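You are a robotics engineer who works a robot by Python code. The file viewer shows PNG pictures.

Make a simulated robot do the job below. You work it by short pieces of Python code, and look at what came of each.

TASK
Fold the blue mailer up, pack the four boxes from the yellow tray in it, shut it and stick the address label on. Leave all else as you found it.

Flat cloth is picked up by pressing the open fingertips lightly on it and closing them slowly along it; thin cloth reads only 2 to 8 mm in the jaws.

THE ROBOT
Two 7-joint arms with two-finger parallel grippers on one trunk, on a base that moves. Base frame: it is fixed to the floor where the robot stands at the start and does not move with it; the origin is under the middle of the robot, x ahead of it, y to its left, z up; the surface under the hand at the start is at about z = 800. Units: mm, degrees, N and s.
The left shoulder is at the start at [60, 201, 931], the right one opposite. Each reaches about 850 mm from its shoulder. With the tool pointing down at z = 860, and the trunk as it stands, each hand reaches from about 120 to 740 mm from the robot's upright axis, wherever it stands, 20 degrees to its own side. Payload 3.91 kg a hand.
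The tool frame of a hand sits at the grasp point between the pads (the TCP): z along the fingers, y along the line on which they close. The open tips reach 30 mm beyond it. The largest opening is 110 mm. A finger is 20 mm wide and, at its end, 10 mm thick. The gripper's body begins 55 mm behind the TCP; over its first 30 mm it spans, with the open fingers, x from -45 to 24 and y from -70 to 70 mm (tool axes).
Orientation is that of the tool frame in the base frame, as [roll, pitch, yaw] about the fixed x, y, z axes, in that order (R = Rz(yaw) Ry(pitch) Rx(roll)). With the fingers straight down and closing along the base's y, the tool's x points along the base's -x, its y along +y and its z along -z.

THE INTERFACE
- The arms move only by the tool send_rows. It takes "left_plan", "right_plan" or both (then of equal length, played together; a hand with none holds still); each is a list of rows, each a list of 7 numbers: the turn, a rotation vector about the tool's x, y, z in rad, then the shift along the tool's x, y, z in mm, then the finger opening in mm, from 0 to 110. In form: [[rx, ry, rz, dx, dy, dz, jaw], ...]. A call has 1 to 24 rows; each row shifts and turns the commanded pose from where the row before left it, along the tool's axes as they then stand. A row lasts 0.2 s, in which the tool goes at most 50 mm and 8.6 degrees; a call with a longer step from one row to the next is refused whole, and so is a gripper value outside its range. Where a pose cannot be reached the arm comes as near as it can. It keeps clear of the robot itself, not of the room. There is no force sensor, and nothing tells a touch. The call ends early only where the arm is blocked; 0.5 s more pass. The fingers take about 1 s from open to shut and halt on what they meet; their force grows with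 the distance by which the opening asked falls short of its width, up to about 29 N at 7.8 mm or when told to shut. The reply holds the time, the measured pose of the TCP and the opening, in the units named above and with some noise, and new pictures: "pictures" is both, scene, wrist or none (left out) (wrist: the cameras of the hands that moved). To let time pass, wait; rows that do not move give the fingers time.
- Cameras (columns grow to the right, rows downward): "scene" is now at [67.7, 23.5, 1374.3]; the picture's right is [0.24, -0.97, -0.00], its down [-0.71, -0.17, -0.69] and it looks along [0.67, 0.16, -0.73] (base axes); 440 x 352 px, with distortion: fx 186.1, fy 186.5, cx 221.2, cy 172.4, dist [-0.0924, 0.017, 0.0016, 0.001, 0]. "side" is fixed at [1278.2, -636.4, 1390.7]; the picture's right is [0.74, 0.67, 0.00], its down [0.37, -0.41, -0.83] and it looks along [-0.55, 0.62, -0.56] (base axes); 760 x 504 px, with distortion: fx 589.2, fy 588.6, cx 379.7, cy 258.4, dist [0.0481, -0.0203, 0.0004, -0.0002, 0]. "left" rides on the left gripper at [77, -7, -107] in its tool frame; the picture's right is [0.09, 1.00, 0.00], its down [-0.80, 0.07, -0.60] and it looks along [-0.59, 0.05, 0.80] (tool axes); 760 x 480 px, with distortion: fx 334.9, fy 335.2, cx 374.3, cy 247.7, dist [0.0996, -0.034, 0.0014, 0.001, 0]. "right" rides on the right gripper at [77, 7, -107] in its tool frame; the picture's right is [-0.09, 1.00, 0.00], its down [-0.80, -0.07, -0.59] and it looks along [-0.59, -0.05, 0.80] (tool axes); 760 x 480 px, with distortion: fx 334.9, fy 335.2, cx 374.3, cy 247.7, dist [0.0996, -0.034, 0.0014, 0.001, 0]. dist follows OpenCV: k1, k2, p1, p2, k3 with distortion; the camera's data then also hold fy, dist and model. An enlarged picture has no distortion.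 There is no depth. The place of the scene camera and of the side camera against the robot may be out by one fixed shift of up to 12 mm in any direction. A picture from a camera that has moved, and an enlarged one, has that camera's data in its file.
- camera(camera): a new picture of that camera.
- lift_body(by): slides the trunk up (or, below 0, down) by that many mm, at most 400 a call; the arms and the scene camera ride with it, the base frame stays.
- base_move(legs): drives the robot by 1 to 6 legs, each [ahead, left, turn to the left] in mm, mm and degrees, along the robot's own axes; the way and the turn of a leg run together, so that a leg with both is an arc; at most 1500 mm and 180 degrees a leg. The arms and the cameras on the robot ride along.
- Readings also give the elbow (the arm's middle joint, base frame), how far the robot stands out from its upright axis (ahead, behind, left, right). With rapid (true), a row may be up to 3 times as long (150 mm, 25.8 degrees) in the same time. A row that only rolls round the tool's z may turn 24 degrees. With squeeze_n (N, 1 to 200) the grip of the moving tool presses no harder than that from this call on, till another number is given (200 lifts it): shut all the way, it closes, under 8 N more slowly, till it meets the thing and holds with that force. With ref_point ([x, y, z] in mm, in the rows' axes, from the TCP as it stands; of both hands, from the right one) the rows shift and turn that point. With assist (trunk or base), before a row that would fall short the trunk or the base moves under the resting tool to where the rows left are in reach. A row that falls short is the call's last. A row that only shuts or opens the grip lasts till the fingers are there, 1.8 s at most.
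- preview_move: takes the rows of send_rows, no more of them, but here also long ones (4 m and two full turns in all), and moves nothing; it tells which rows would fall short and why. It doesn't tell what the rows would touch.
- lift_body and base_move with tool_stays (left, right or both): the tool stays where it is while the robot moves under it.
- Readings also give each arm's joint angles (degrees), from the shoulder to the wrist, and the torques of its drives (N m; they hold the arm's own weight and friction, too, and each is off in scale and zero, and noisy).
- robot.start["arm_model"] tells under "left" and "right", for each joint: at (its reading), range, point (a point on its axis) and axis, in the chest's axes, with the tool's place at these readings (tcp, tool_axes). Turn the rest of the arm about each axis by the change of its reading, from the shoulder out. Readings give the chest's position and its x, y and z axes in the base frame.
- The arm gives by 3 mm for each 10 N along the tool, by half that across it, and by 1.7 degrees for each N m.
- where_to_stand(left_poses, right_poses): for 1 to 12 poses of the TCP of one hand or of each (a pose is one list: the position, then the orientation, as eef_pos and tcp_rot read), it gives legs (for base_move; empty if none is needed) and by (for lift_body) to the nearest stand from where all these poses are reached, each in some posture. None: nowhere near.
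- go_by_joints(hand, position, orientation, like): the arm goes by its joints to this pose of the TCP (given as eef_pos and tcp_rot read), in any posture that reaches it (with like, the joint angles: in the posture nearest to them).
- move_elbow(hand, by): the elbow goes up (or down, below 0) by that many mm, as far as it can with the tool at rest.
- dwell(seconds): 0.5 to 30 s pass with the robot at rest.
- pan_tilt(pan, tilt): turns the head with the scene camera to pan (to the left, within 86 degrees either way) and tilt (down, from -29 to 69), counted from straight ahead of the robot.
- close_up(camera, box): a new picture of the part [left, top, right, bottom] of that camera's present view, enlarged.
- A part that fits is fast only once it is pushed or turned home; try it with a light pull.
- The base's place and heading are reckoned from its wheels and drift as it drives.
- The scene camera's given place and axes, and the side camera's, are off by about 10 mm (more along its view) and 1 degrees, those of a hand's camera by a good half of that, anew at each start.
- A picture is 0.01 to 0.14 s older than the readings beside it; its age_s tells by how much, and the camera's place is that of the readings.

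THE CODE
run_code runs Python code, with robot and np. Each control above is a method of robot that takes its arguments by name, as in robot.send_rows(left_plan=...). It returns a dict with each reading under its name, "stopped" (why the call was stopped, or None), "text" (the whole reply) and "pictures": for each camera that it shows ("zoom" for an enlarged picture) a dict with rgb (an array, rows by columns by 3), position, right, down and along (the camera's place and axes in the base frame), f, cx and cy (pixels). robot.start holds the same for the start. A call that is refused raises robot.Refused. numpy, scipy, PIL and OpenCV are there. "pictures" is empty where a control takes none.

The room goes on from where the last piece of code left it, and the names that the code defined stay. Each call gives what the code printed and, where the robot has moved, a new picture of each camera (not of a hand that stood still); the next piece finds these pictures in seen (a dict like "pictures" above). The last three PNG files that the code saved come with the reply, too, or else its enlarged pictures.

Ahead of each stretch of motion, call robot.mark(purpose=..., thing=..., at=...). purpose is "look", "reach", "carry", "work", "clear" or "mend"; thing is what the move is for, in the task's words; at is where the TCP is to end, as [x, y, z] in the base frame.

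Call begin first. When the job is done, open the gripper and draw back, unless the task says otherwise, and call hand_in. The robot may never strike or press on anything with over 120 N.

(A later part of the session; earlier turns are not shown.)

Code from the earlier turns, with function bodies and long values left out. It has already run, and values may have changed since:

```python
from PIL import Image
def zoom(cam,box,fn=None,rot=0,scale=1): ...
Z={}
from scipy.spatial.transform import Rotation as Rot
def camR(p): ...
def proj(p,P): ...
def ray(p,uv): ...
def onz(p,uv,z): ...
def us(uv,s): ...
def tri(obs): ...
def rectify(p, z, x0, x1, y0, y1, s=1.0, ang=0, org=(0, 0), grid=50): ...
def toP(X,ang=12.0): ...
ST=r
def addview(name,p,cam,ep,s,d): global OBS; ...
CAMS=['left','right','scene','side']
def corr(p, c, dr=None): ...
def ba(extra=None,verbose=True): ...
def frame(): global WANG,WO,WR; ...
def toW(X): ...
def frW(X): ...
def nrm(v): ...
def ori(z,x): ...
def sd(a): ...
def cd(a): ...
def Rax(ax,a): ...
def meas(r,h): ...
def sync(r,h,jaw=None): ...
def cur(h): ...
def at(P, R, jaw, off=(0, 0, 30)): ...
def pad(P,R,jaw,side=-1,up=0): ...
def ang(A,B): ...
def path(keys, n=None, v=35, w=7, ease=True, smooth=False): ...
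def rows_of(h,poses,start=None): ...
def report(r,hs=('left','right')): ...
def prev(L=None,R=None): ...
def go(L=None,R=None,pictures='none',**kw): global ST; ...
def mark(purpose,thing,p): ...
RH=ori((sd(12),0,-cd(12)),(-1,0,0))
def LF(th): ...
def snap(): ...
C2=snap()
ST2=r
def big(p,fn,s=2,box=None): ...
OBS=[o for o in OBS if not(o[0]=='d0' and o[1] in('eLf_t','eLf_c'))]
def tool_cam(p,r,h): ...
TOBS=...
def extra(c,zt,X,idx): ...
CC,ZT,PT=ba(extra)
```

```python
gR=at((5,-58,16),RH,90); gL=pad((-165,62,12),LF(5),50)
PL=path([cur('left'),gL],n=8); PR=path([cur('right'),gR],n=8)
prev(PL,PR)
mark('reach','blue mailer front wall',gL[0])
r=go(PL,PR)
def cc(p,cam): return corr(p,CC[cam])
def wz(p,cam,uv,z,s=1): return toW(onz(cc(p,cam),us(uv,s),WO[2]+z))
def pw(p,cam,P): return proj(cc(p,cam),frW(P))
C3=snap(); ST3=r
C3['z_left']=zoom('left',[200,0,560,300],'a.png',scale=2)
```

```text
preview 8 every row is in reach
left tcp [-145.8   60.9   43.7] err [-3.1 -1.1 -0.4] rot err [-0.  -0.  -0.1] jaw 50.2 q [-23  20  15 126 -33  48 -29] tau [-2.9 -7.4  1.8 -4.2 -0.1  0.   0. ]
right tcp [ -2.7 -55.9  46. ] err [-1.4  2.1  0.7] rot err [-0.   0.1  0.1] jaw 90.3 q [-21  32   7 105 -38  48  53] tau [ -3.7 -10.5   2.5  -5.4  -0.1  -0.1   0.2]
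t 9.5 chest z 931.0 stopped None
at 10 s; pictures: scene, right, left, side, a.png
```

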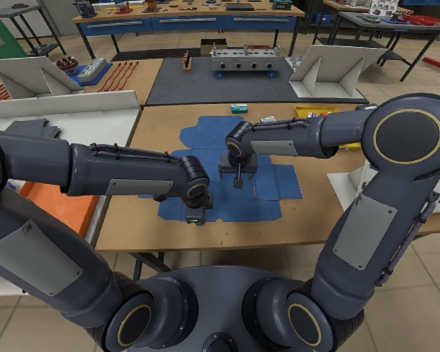

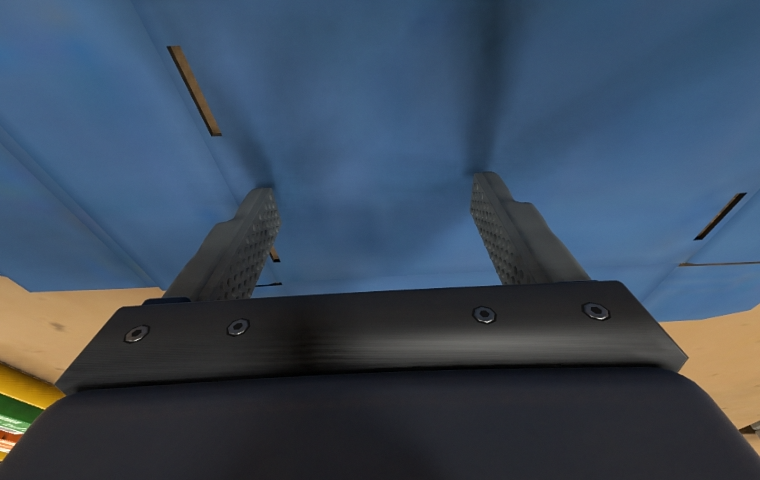

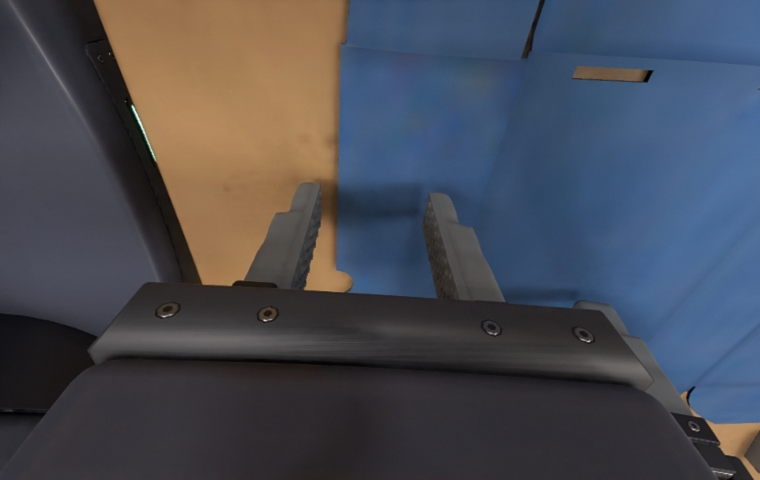

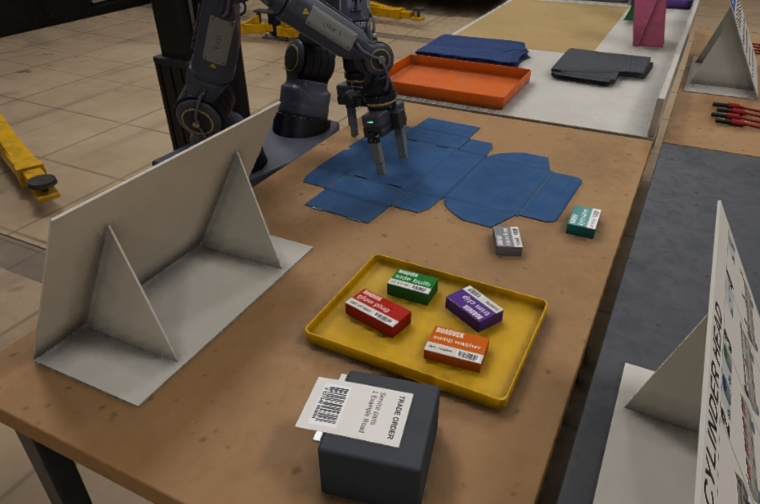

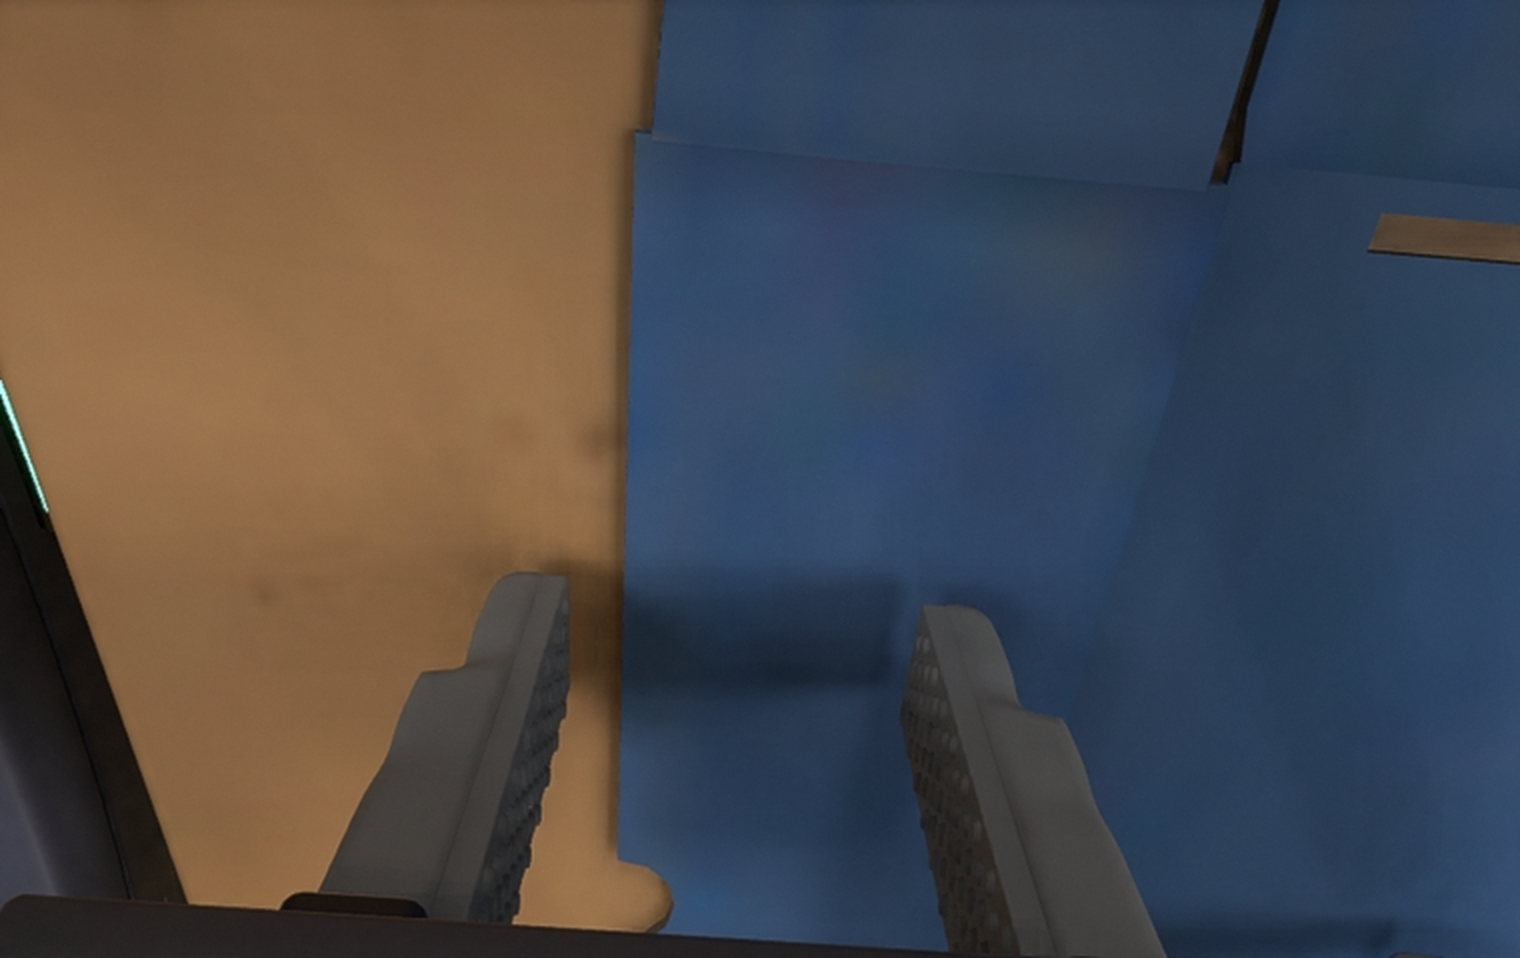

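```python
r=robot.camera(camera='left'); print(r['text']); print(r.keys())
print(wz(C3['z_left'],'left',[(636,133),(617,859),(1374,233),(1232,170)],2.7,2))
print(wz(C3['right'],'right',[(174,46),(216,135.5),(741,193),(699,240)],3,1))
p,R,j=meas(ST3,'left'); print('pad',p+R@[0,-j/2,30])
print(ST3['text'])
```

```text
taken
dict_keys(['stopped', 'text', 'taken', 'pictures'])
[[-157.   126.     2.7]
 [-157.3   11.9    2.7]
 [ -59.3  122.     2.7]
 [ -81.5  127.7    2.7]]
[[ -58.  -118.7    3. ]
 [ -25.  -119.3    3. ]
 [  26.9  119.4    3. ]
 [  60.2  120.7    3. ]]
pad [-168.2   60.9   11.6]
time: 9.5
left_eef_pos: [304.6, 375.1, 842.1]
left_tcp_rot: [175.0, 0.0, 101.6]
left_gripper_width: 50.2
left_joint angles: [-22.9, 20.1, 14.9, 126.0, -33.3, 48.1, -28.6]
left_joint torques: [-2.85, -7.37, 1.79, -4.21, -0.06, 0.04, 0.02]
left_elbow: [118.5, 545.8, 1245.4]
right_eef_pos: [468.4, 289.8, 844.4]
right_tcp_rot: [-180.0, 11.9, -168.2]
right_gripper_width: 90.3
right_joint angles: [-21.1, 32.4, 7.3, 104.8, -38.1, 47.8, 52.6]
right_joint torques: [-3.67, -10.51, 2.45, -5.42, -0.1, -0.08, 0.19]
right_elbow: [285.8, 60.6, 1218.7]
left joints allow a turn about the tool's z of: [170.0, -260.0]
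right joints allow a turn about the tool's z of: [190.0, -240.0]
trunk travel left (down, up): [-375.0, 215.0]
robot x, y, heading: [11.6, 252.6, 12.0]
stands out: [487.0, 287.0, 343.0, 306.0]
chest position: [12.6, 250.4, 931.0]
chest axes: [[0.978, 0.2084, -0.0016], [-0.2084, 0.978, -0.0001], [0.0016, 0.0004, 1.0]]
head pan, tilt: [0.0, 52.1]
at 10 s; pictures: none, as the robot has not moved
```

```python
gR=at((5,-58,-2),RH,90); gL=pad((-162,62,-0.5),LF(5),50)
PL=path([cur('left'),gL],n=5); PR=path([cur('right'),gR],n=5)
mark('reach','blue mailer front wall',gL[0])
r=go(PL,PR)
def padm(r,h,side=-1):
    p,R,j=meas(r,h); return p+R@[0,side*j/2,30]
print(padm(r,'left'),padm(r,'right',0))
p=zoom('left',[250,130,470,270],'a.png',scale=1.5)
```

```text
left tcp [-141.8   61.3   34.1] err [-2.1 -0.7  2.5] rot err [ 0.   0.1 -0.1] jaw 50.2 q [-22  22  14 126 -34  46 -28] tau [-2.1 -5.3  1.6 -3.  -0.  -0.2  0. ]
right tcp [ -2.6 -56.6  35.8] err [-1.4  1.4  8.5] rot err [ 0.  -0.2  0.1] jaw 90.3 q [-21  34   6 105 -39  46  53] tau [-0.9 -1.8 -0.  -0.5  0.3 -0.   0.2]
t 10.8 chest z 931.3 stopped None
[-164.2   61.3    2.1] [  3.7 -56.6   6.5]
at 11 s; pictures: scene, right, left, side, a.png
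```

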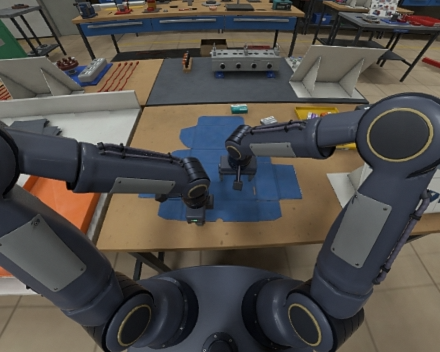

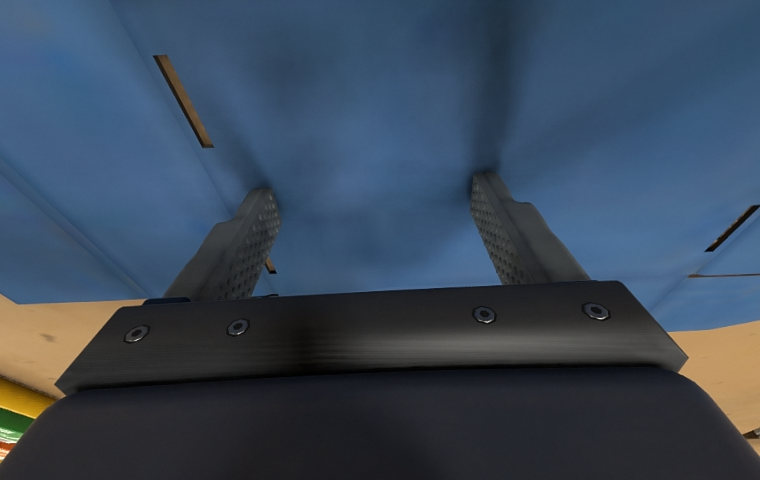

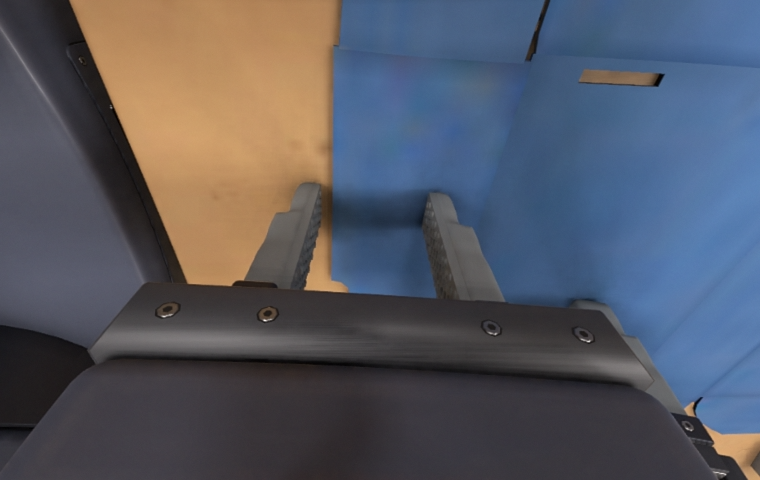

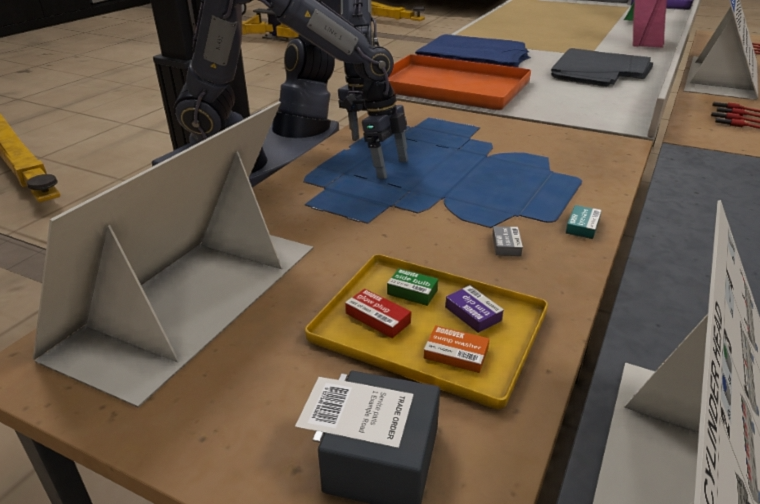

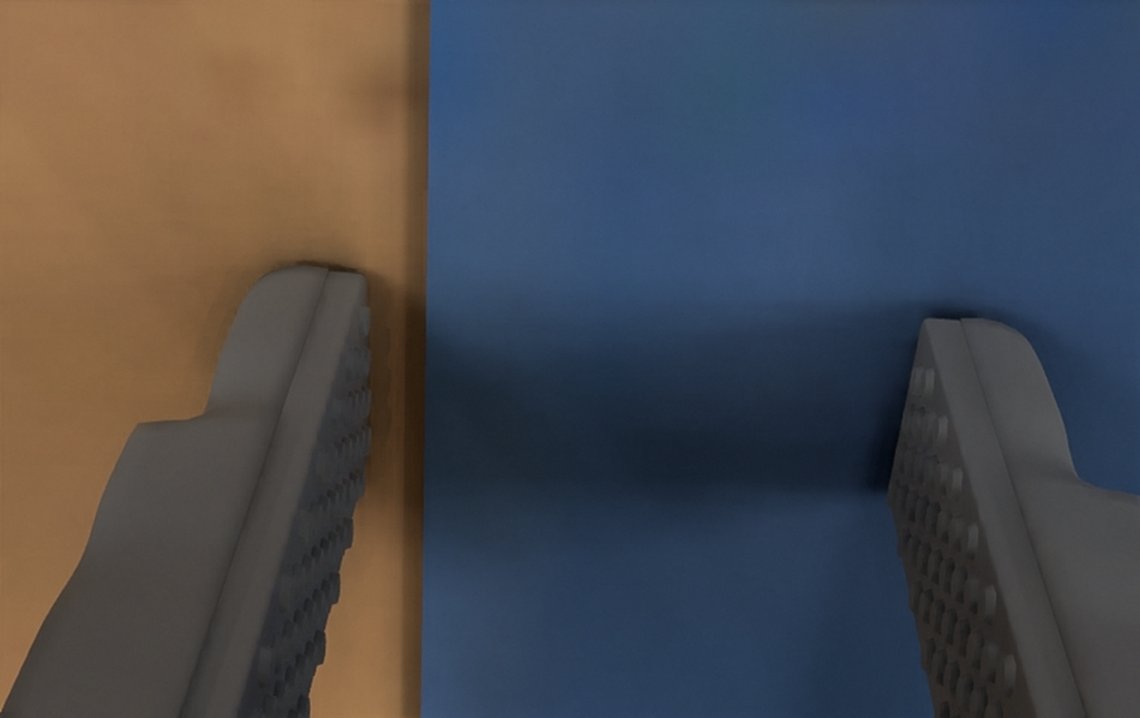

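```python
WO[2]=799.9
print('edge',wz(p,'left',[(430,10),(426,300),(421,700)],3,1.5))
print('padtip',wz(p,'left',[(364,274),(366,470)],0.7,1.5))
AM=robot.start['arm_model']
def fk(h,q,r=None):
    m=AM[h]; r=r or ST
    pts=np.array(m['point'],float); ax=np.array(m['axis'],float); tcp=np.array(m['tcp'],float); R=np.array(m['tool_axes'],float).T
    for i in range(7):
        Q=Rax(ax[i],q[i]-m['at'][i]); o=pts[i].copy()
        pts[i+1:]=(pts[i+1:]-o)@Q.T+o; ax[i+1:]=ax[i+1:]@Q.T; tcp=Q@(tcp-o)+o; R=Q@R
    C=np.array(r['chest axes']).T; c=np.array(r['chest position'])
    return toW(pts@C.T+c),ax@C.T@WR,toW(C@tcp+c),WR.T@C@R
def force(h,r,r0,off=(0,0,30)):
    # force of the hand on the world, W axes, from the change of drive torques
    pts,ax,tcp,R=fk(h,r[h+'_joint angles'],r); P=tcp+R@np.array(off,float)
    J=np.array([np.cross(ax[i],P-pts[i])/1000 for i in range(7)])
    dt=np.array(r[h+'_joint torques'])-np.array(r0[h+'_joint torques'])
    w=np.array([1,1,1,1,3,3,3.])
    return np.linalg.lstsq(J*w[:,None],dt*w,rcond=None)[0]
print(fk('left',ST['left_joint angles'])[2],meas(ST,'left')[0])
print(force('left',ST,ST3,(0,-25,30)),force('right',ST,ST3))
mark('work','blue mailer front wall',pad((-155,62,0),LF(5),50)[0])
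PL=path([cur('left'),pad((-161,62,0.0),LF(5),50),pad((-154.5,62,0.0),LF(5),50)],n=4,ease=False)
r=go(PL); print(padm(r,'left'),force('left',r,ST3,(0,-25,30)),force('right',r,ST3))
p=zoom('left',[250,130,470,270],'a.png',scale=1.5)
```

```text
edge [[-158.    95.8    3. ]
 [-158.1   69.5    3. ]
 [-158.1   22.2    3. ]]
padtip [[-163.7   70.7    0.7]
 [-163.7   49.6    0.7]]
[-141.6   60.6   33.4] [-141.8   61.3   32.6]
[ 0.2 -0.9 -7.7] [  2.8   1.1 -22.5]
left tcp [-136.1   61.1   32.3] err [-3.9 -0.9  0.2] rot err [ 0.1  0.5 -0.2] jaw 51.5 q [-22  23  14 125 -34  47 -29] tau [-1.8 -8.3  0.9 -6.5 -1.1 -0.7  0. ]
right tcp [ -2.5 -56.7  34.3] err [-1.3  1.3  8.5] rot err [ 0.  -0.2  0.1] jaw 90.3 q [-21  34   7 105 -39  46  53] tau [-0.7 -3.4  0.7  0.2  0.5  0.2  0. ]
t 12.0 chest z 930.8 stopped None
[-159.4   61.3    0.4] [ 6.6  0.4 -1. ] [  0.2   0.7 -18.8]
at 12 s; pictures: scene, left, side, a.png
```

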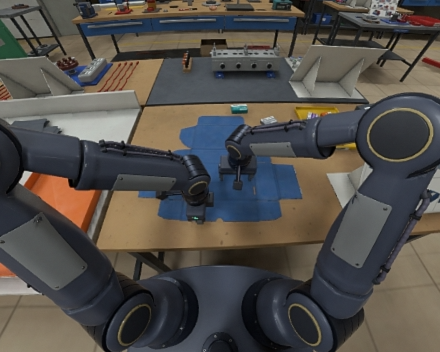

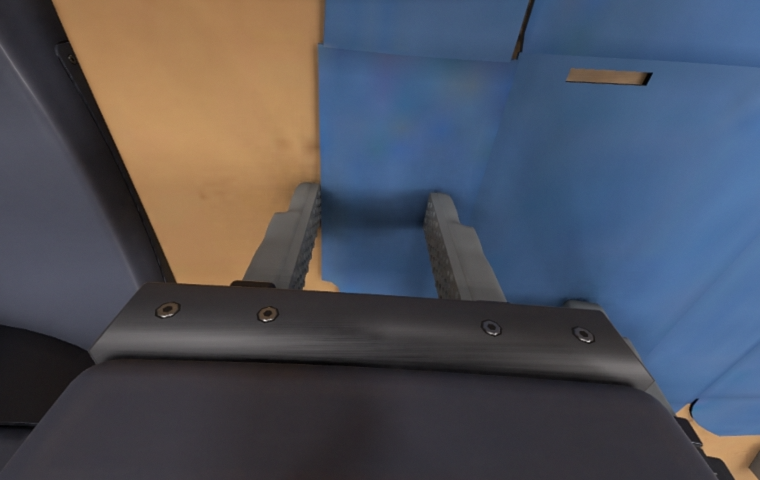

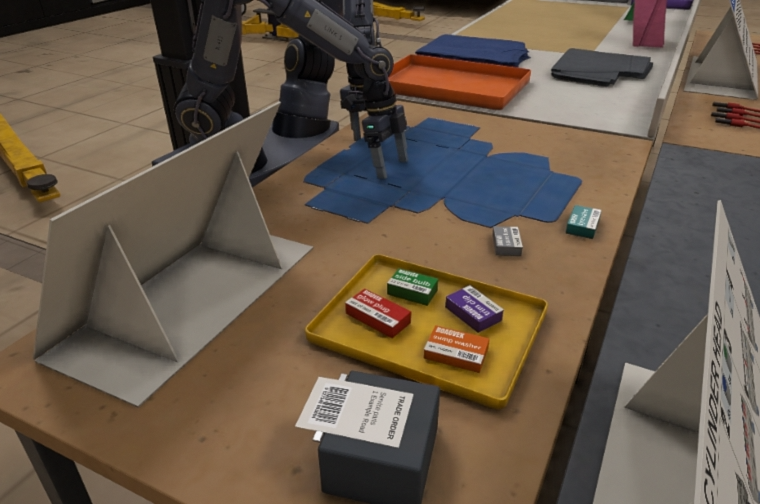

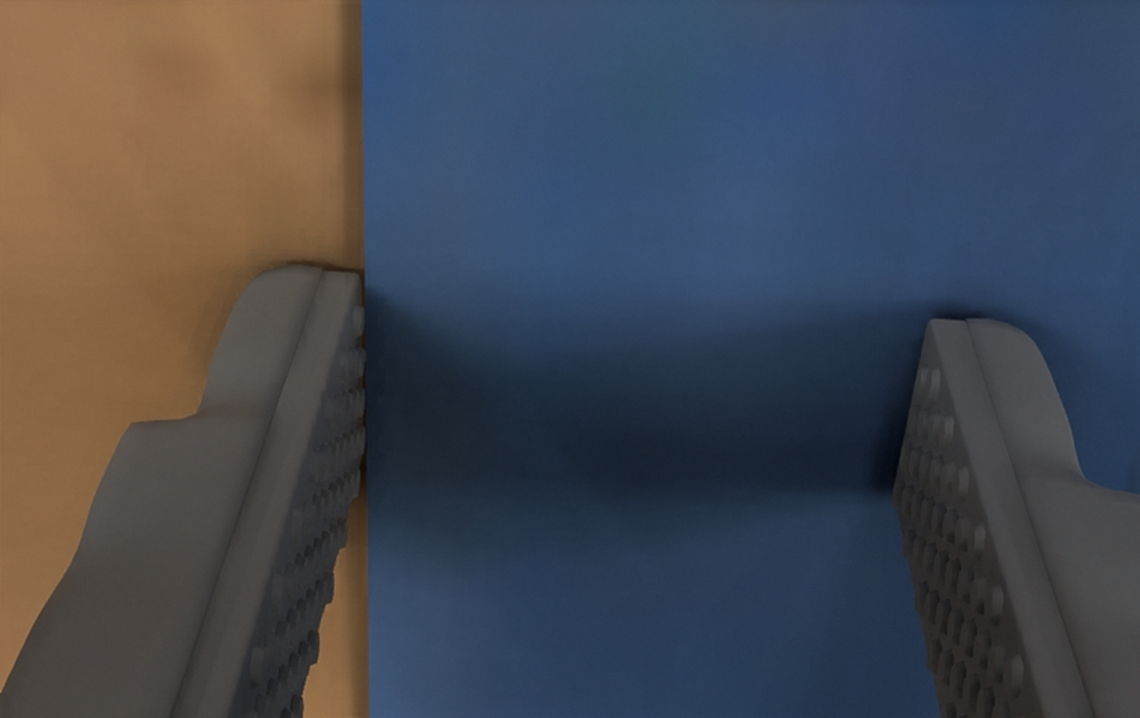

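```python
offL=np.array([2,0.7,0])
def fw(phi,L,th,jaw=50,n=-1.2,Y=61.3):
    P=np.array([-83-L*cd(phi)+n*sd(phi),Y,1.5+L*sd(phi)+n*cd(phi)])
    return pad(P+offL,LF(th),jaw)
mark('work','blue mailer front wall',fw(50,73,10)[0])
PL=[fw(f,73,5+f/10) for f in (2,6,11,16,21,25)]
r=go(PL); print(padm(r,'left'),force('left',r,ST3,(0,-25,30)),force('right',r,ST3))
p=zoom('left',[250,130,470,270],'a.png',scale=1.5)
p2=zoom('side',[300,100,440,200],'b.png',scale=1.5)
```

```text
left tcp [-127.3   61.7   64.6] err [-0.5 -0.3  0.3] rot err [ 0.1  0.1 -0.1] jaw 50.2 q [-23  18  15 123 -33  51 -31] tau [-2.7 -7.4  1.9 -4.4 -0.1 -0.   0.1]
right tcp [ -2.  -57.8  33.5] err [-0.8  0.2  7.7] rot err [ 0.1 -0.3 -0.1] jaw 89.9 q [-21  34   6 105 -39  46  54] tau [-1.1 -2.6  0.1 -0.   0.3  0.1  0.1]
t 14.0 chest z 930.9 stopped None
[-148.4   61.7   31.6] [ 0.4 -0.1 -0. ] [  1.4   0.6 -20.6]
at 14 s; pictures: scene, left, side, a.png, b.png
```

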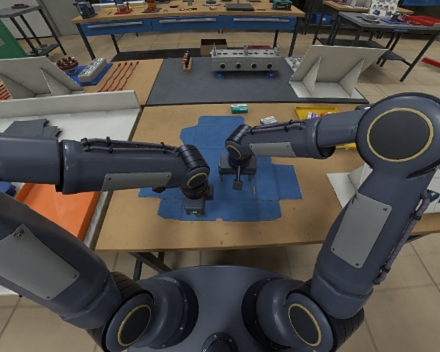

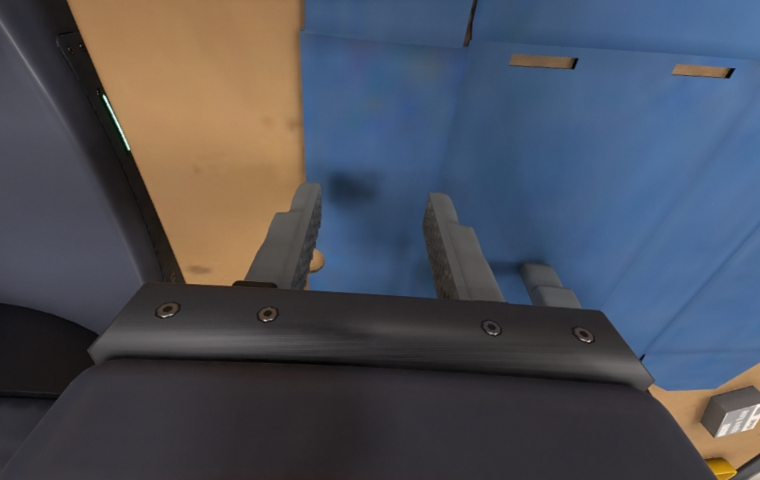

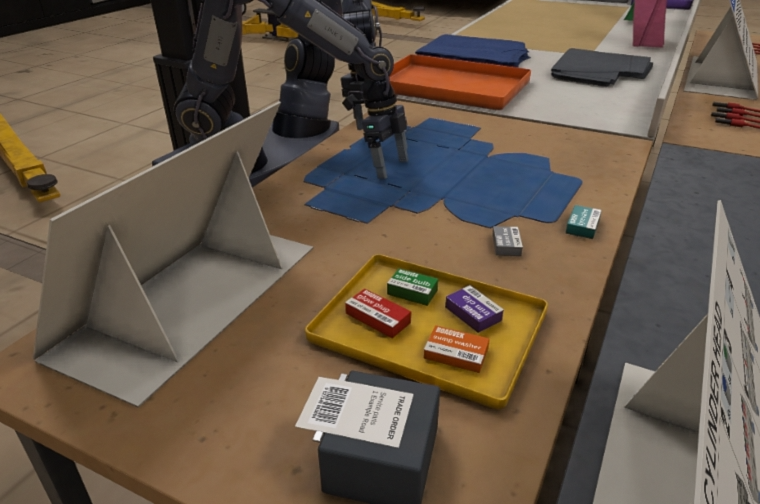

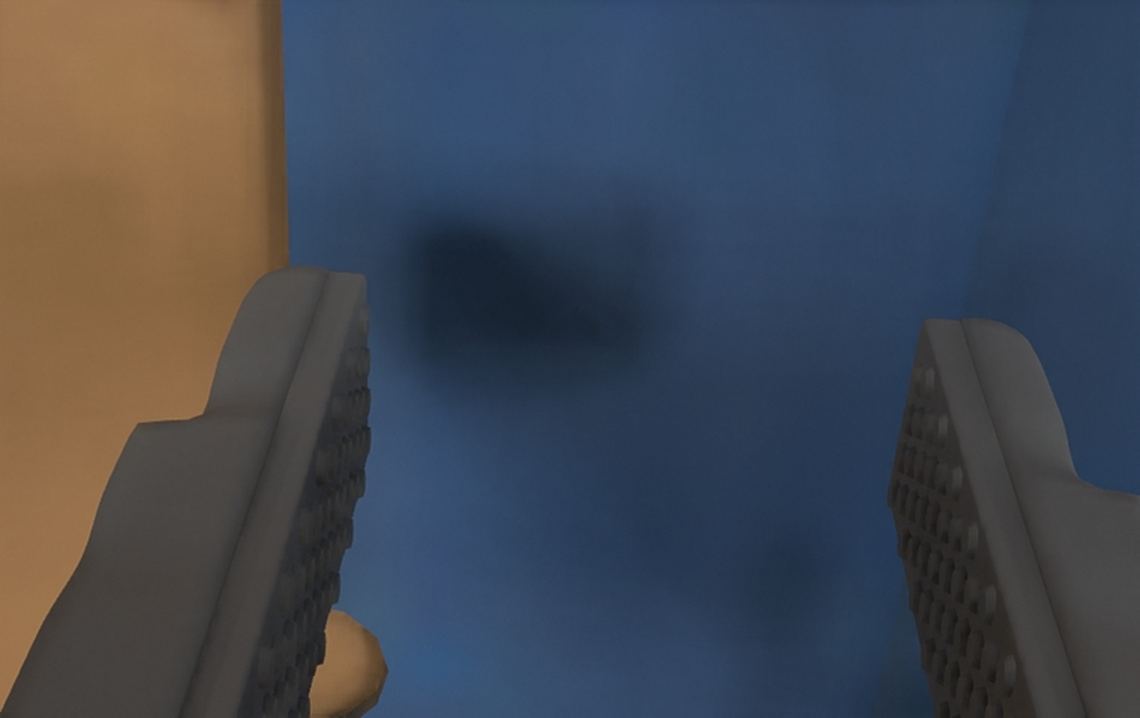

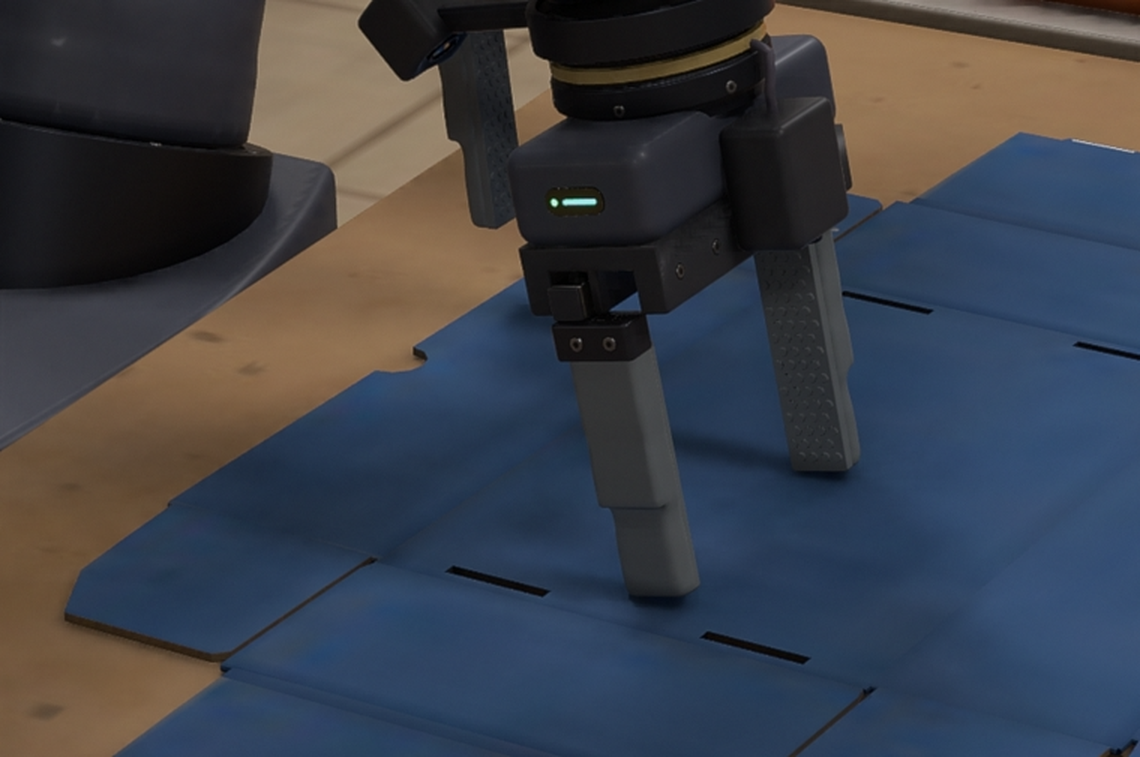

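```python
pl=zoom('left',[270,0,760,300],'a.png',scale=2)
pr=robot.camera(camera='right')['pictures']['right']; big(pr,'b.png')
ps=zoom('side',[290,100,610,260],'c.png',scale=2)
```

```text
at 14 s; pictures: a.png, b.png, c.png
```

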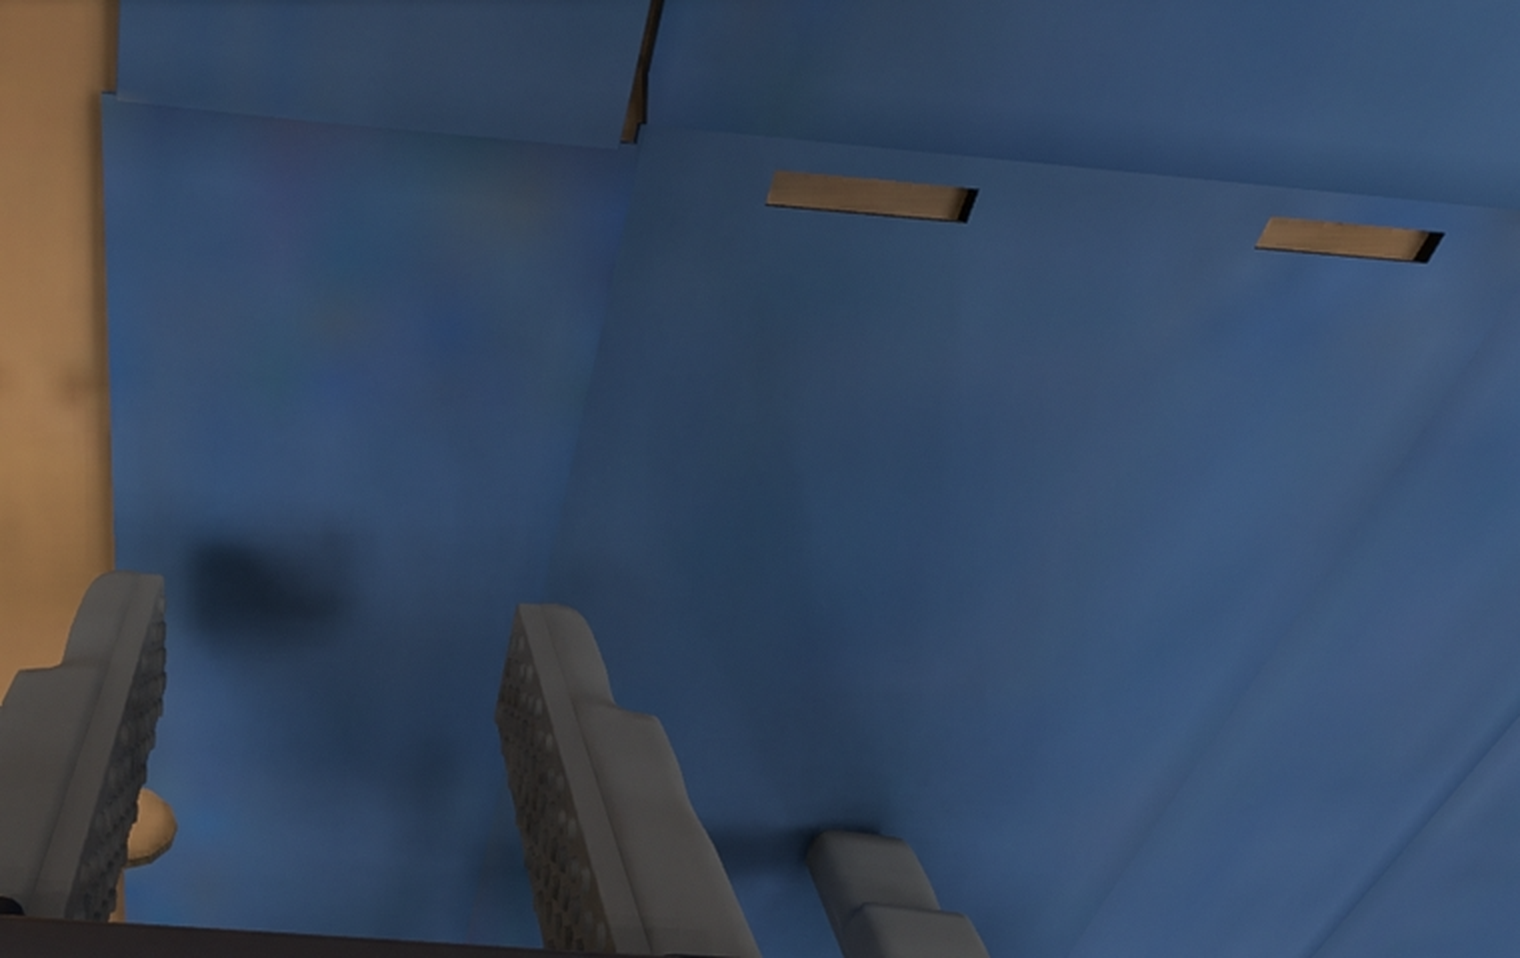

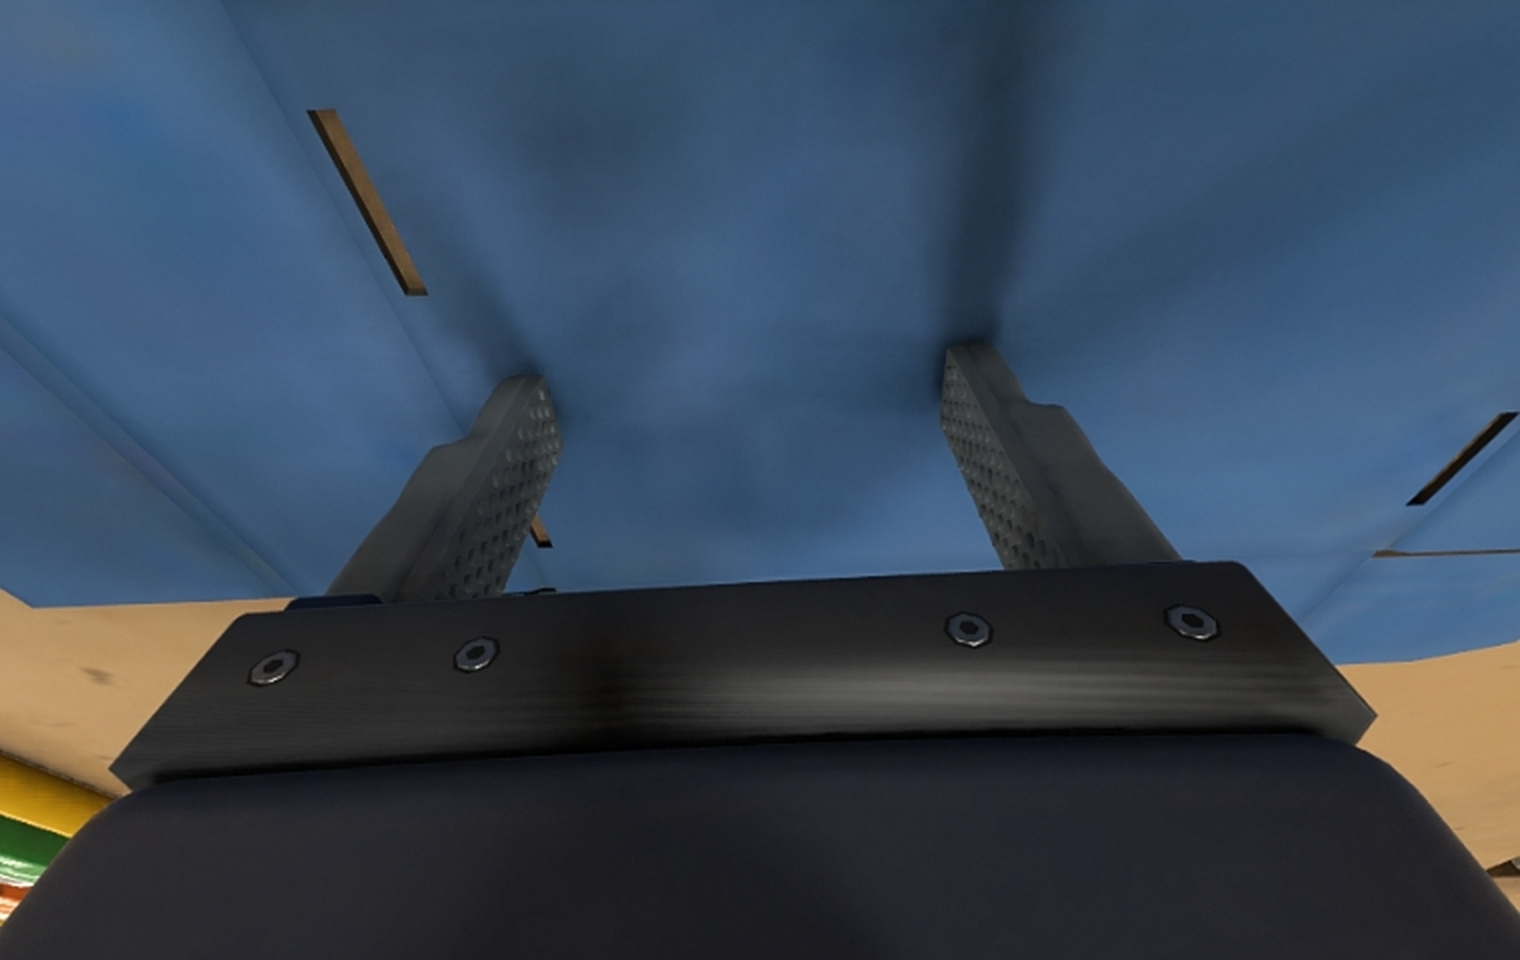

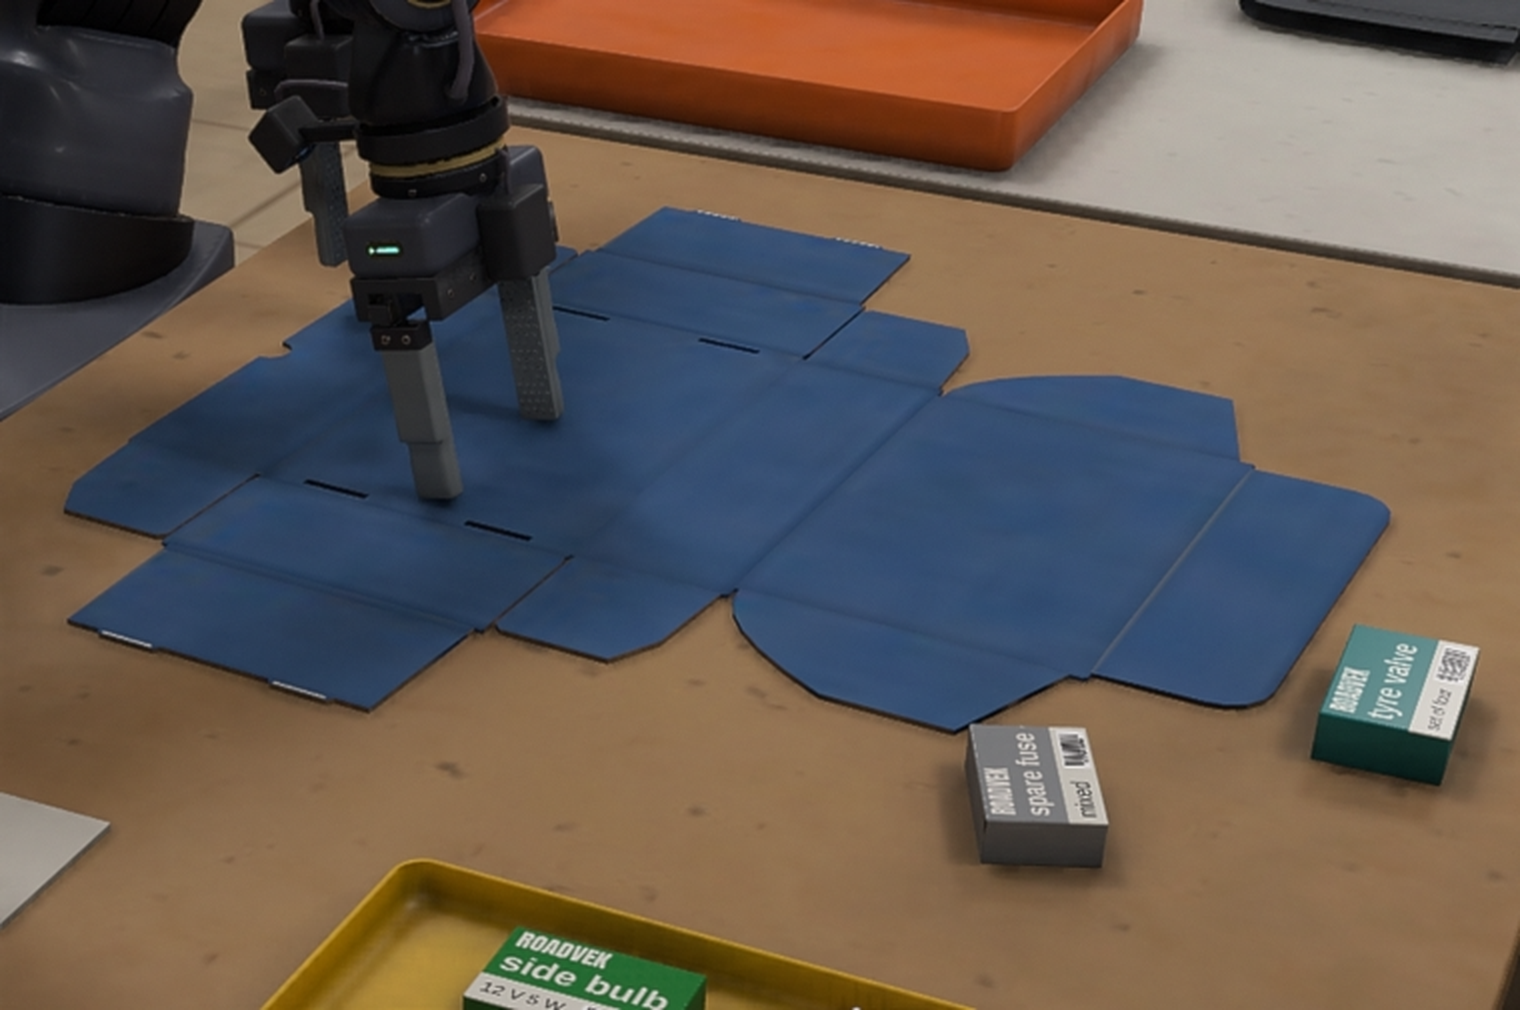

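```python
print(wz(pl,'left',[(770,189),(973,205),(1263,233),(1436,248),(102,95),(113,540),(634,143)],3,2))
old=wz(Z['side'],'side',[(306,482),(531,537.5),(605,318.5),(756,350.5),(69,621),(660,207),(906,254),(1229,397),(957,726),(127,443),(254,358),(281,345),(63,511)],3,2)
new=wz(ps,'side',[(305,482),(530,538),(608,319),(759,351.5),(67,620),(665,207),(910,254.5),(1232,400),(954,728),(129,442),(257,356),(283,344),(64,510)],3,2)
print(np.c_[old[:,:2],(new-old)[:,:2]])
p2=zoom('side',[295,140,375,200],'b.png',scale=2)
```

```text
[[ -56.7  122.4    3. ]
 [ -23.3  122.5    3. ]
 [  28.6  121.9    3. ]
 [  61.9  121.7    3. ]
 [-153.7  127.     3. ]
 [-154.5   63.7    3. ]
 [ -79.1  126.8    3. ]]
[[ -57.1 -124.8   -0.4   -0.2]
 [  60.9 -123.5   -0.2   -0.7]
 [ -25.   118.4    1.7    0.2]
 [  61.1  118.7    1.9   -0.4]
 [ -73.  -289.5   -1.3    0.3]
 [ -72.2  280.3    2.5    1.4]
 [  77.4  281.     2.2    0.4]
 [ 287.5  180.3    2.3   -2.8]
 [ 287.  -186.1   -0.5   -2.1]
 [-154.4 -130.7    0.2    1.4]
 [-156.8  -15.3   -0.1    2.9]
 [-153.8    5.6    0.2    1.6]
 [-137.6 -205.2   -0.2    1.1]]
at 14 s; pictures: b.png
```

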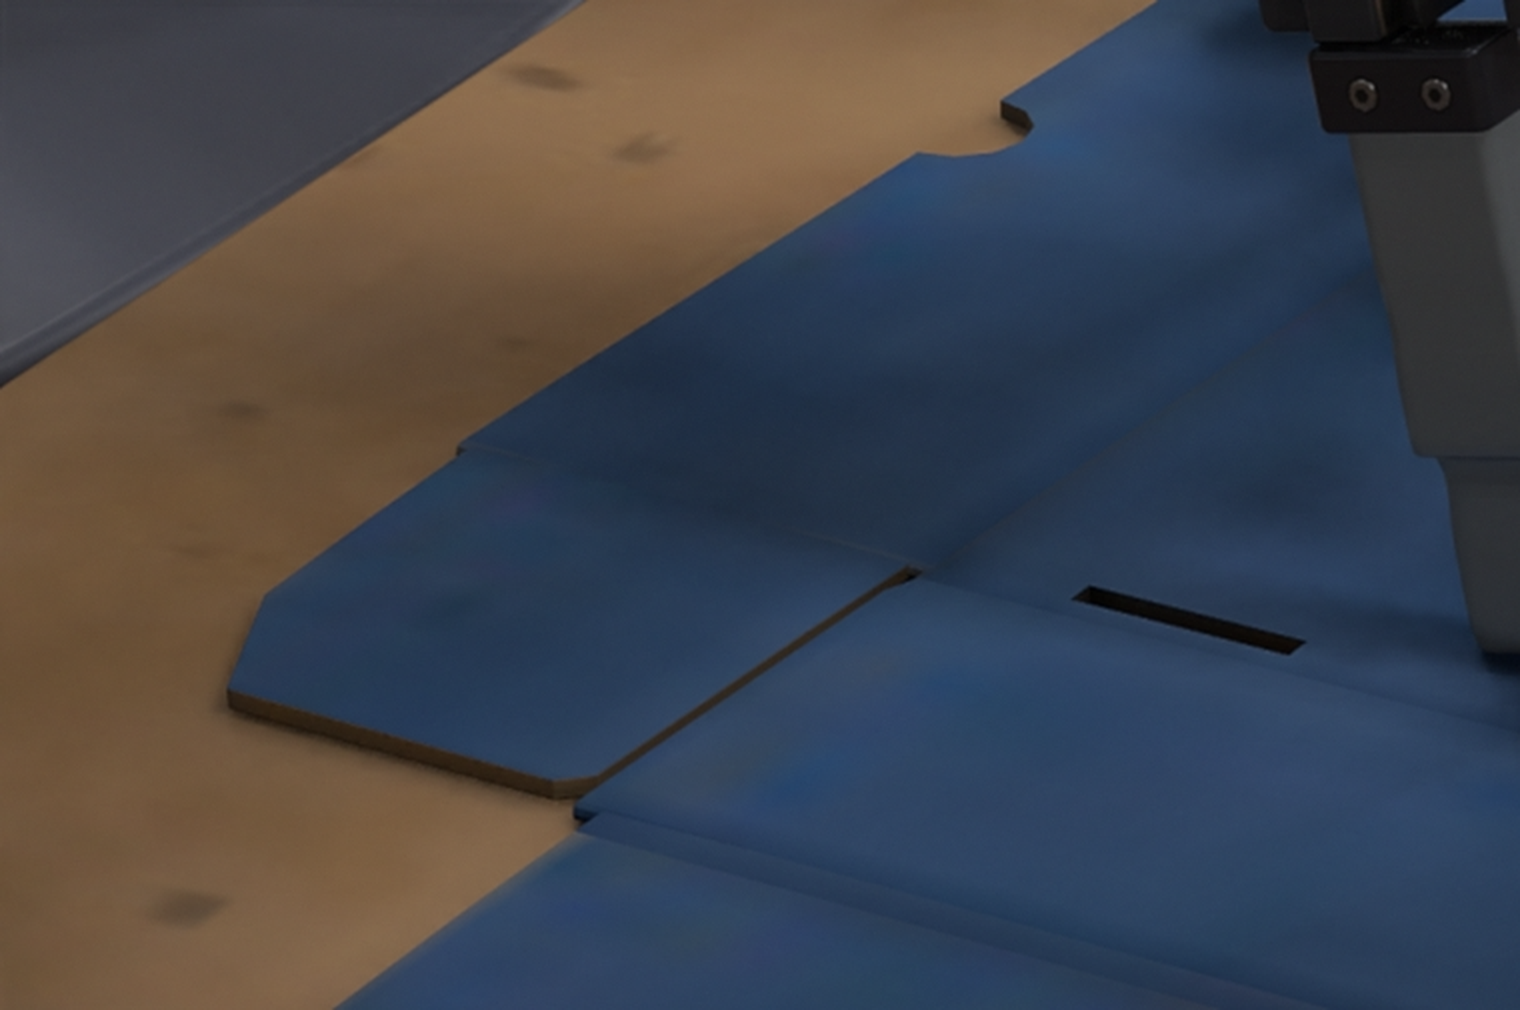

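```python
p0,R0,j0=cur('right')
PR=path([cur('right'),(p0+[0,0,-6],R0,j0)],n=3,ease=False)
g=pad((-150.5,28,0.0),LF(4),55)
PL=path([cur('left'),pad((-162,34,12),LF(4),55),pad((-162,28,0.3),LF(4),55)],n=6,smooth=True)+path([pad((-162,28,0.3),LF(4),55),g],n=3,ease=False)
prev(PL,PR)
mark('mend','blue mailer front wall',g[0])
r=go(PL,PR); print(padm(r,'left'),force('left',r,ST3,(0,-25,30)),force('right',r,ST3))
pa=zoom('left',[250,30,470,270],'a.png',scale=1.5)
pb=zoom('side',[295,140,375,200],'b.png',scale=2)
```

```text
preview 9 every row is in reach
left tcp [-131.4   27.2   32.2] err [-6.2 -0.8  0.4] rot err [ 0.2  0.7 -0.4] jaw 57.2 q [-25  28  15 120 -33  49 -26] tau [ -2.3 -10.3   0.3  -7.1  -1.8  -0.9   0.1]
right tcp [ -2.2 -57.8  33.4] err [-1.   0.2 13.6] rot err [ 0.1 -0.4 -0.1] jaw 89.9 q [-21  34   6 105 -39  46  54] tau [ 0.2  2.3 -0.8  2.8  0.7  0.   0.1]
t 16.4 chest z 930.9 stopped None
[-158.2   27.5    0.6] [9.5 0.7 2.3] [  2.6   2.3 -32.9]
at 16 s; pictures: scene, left, side, a.png, b.png
```

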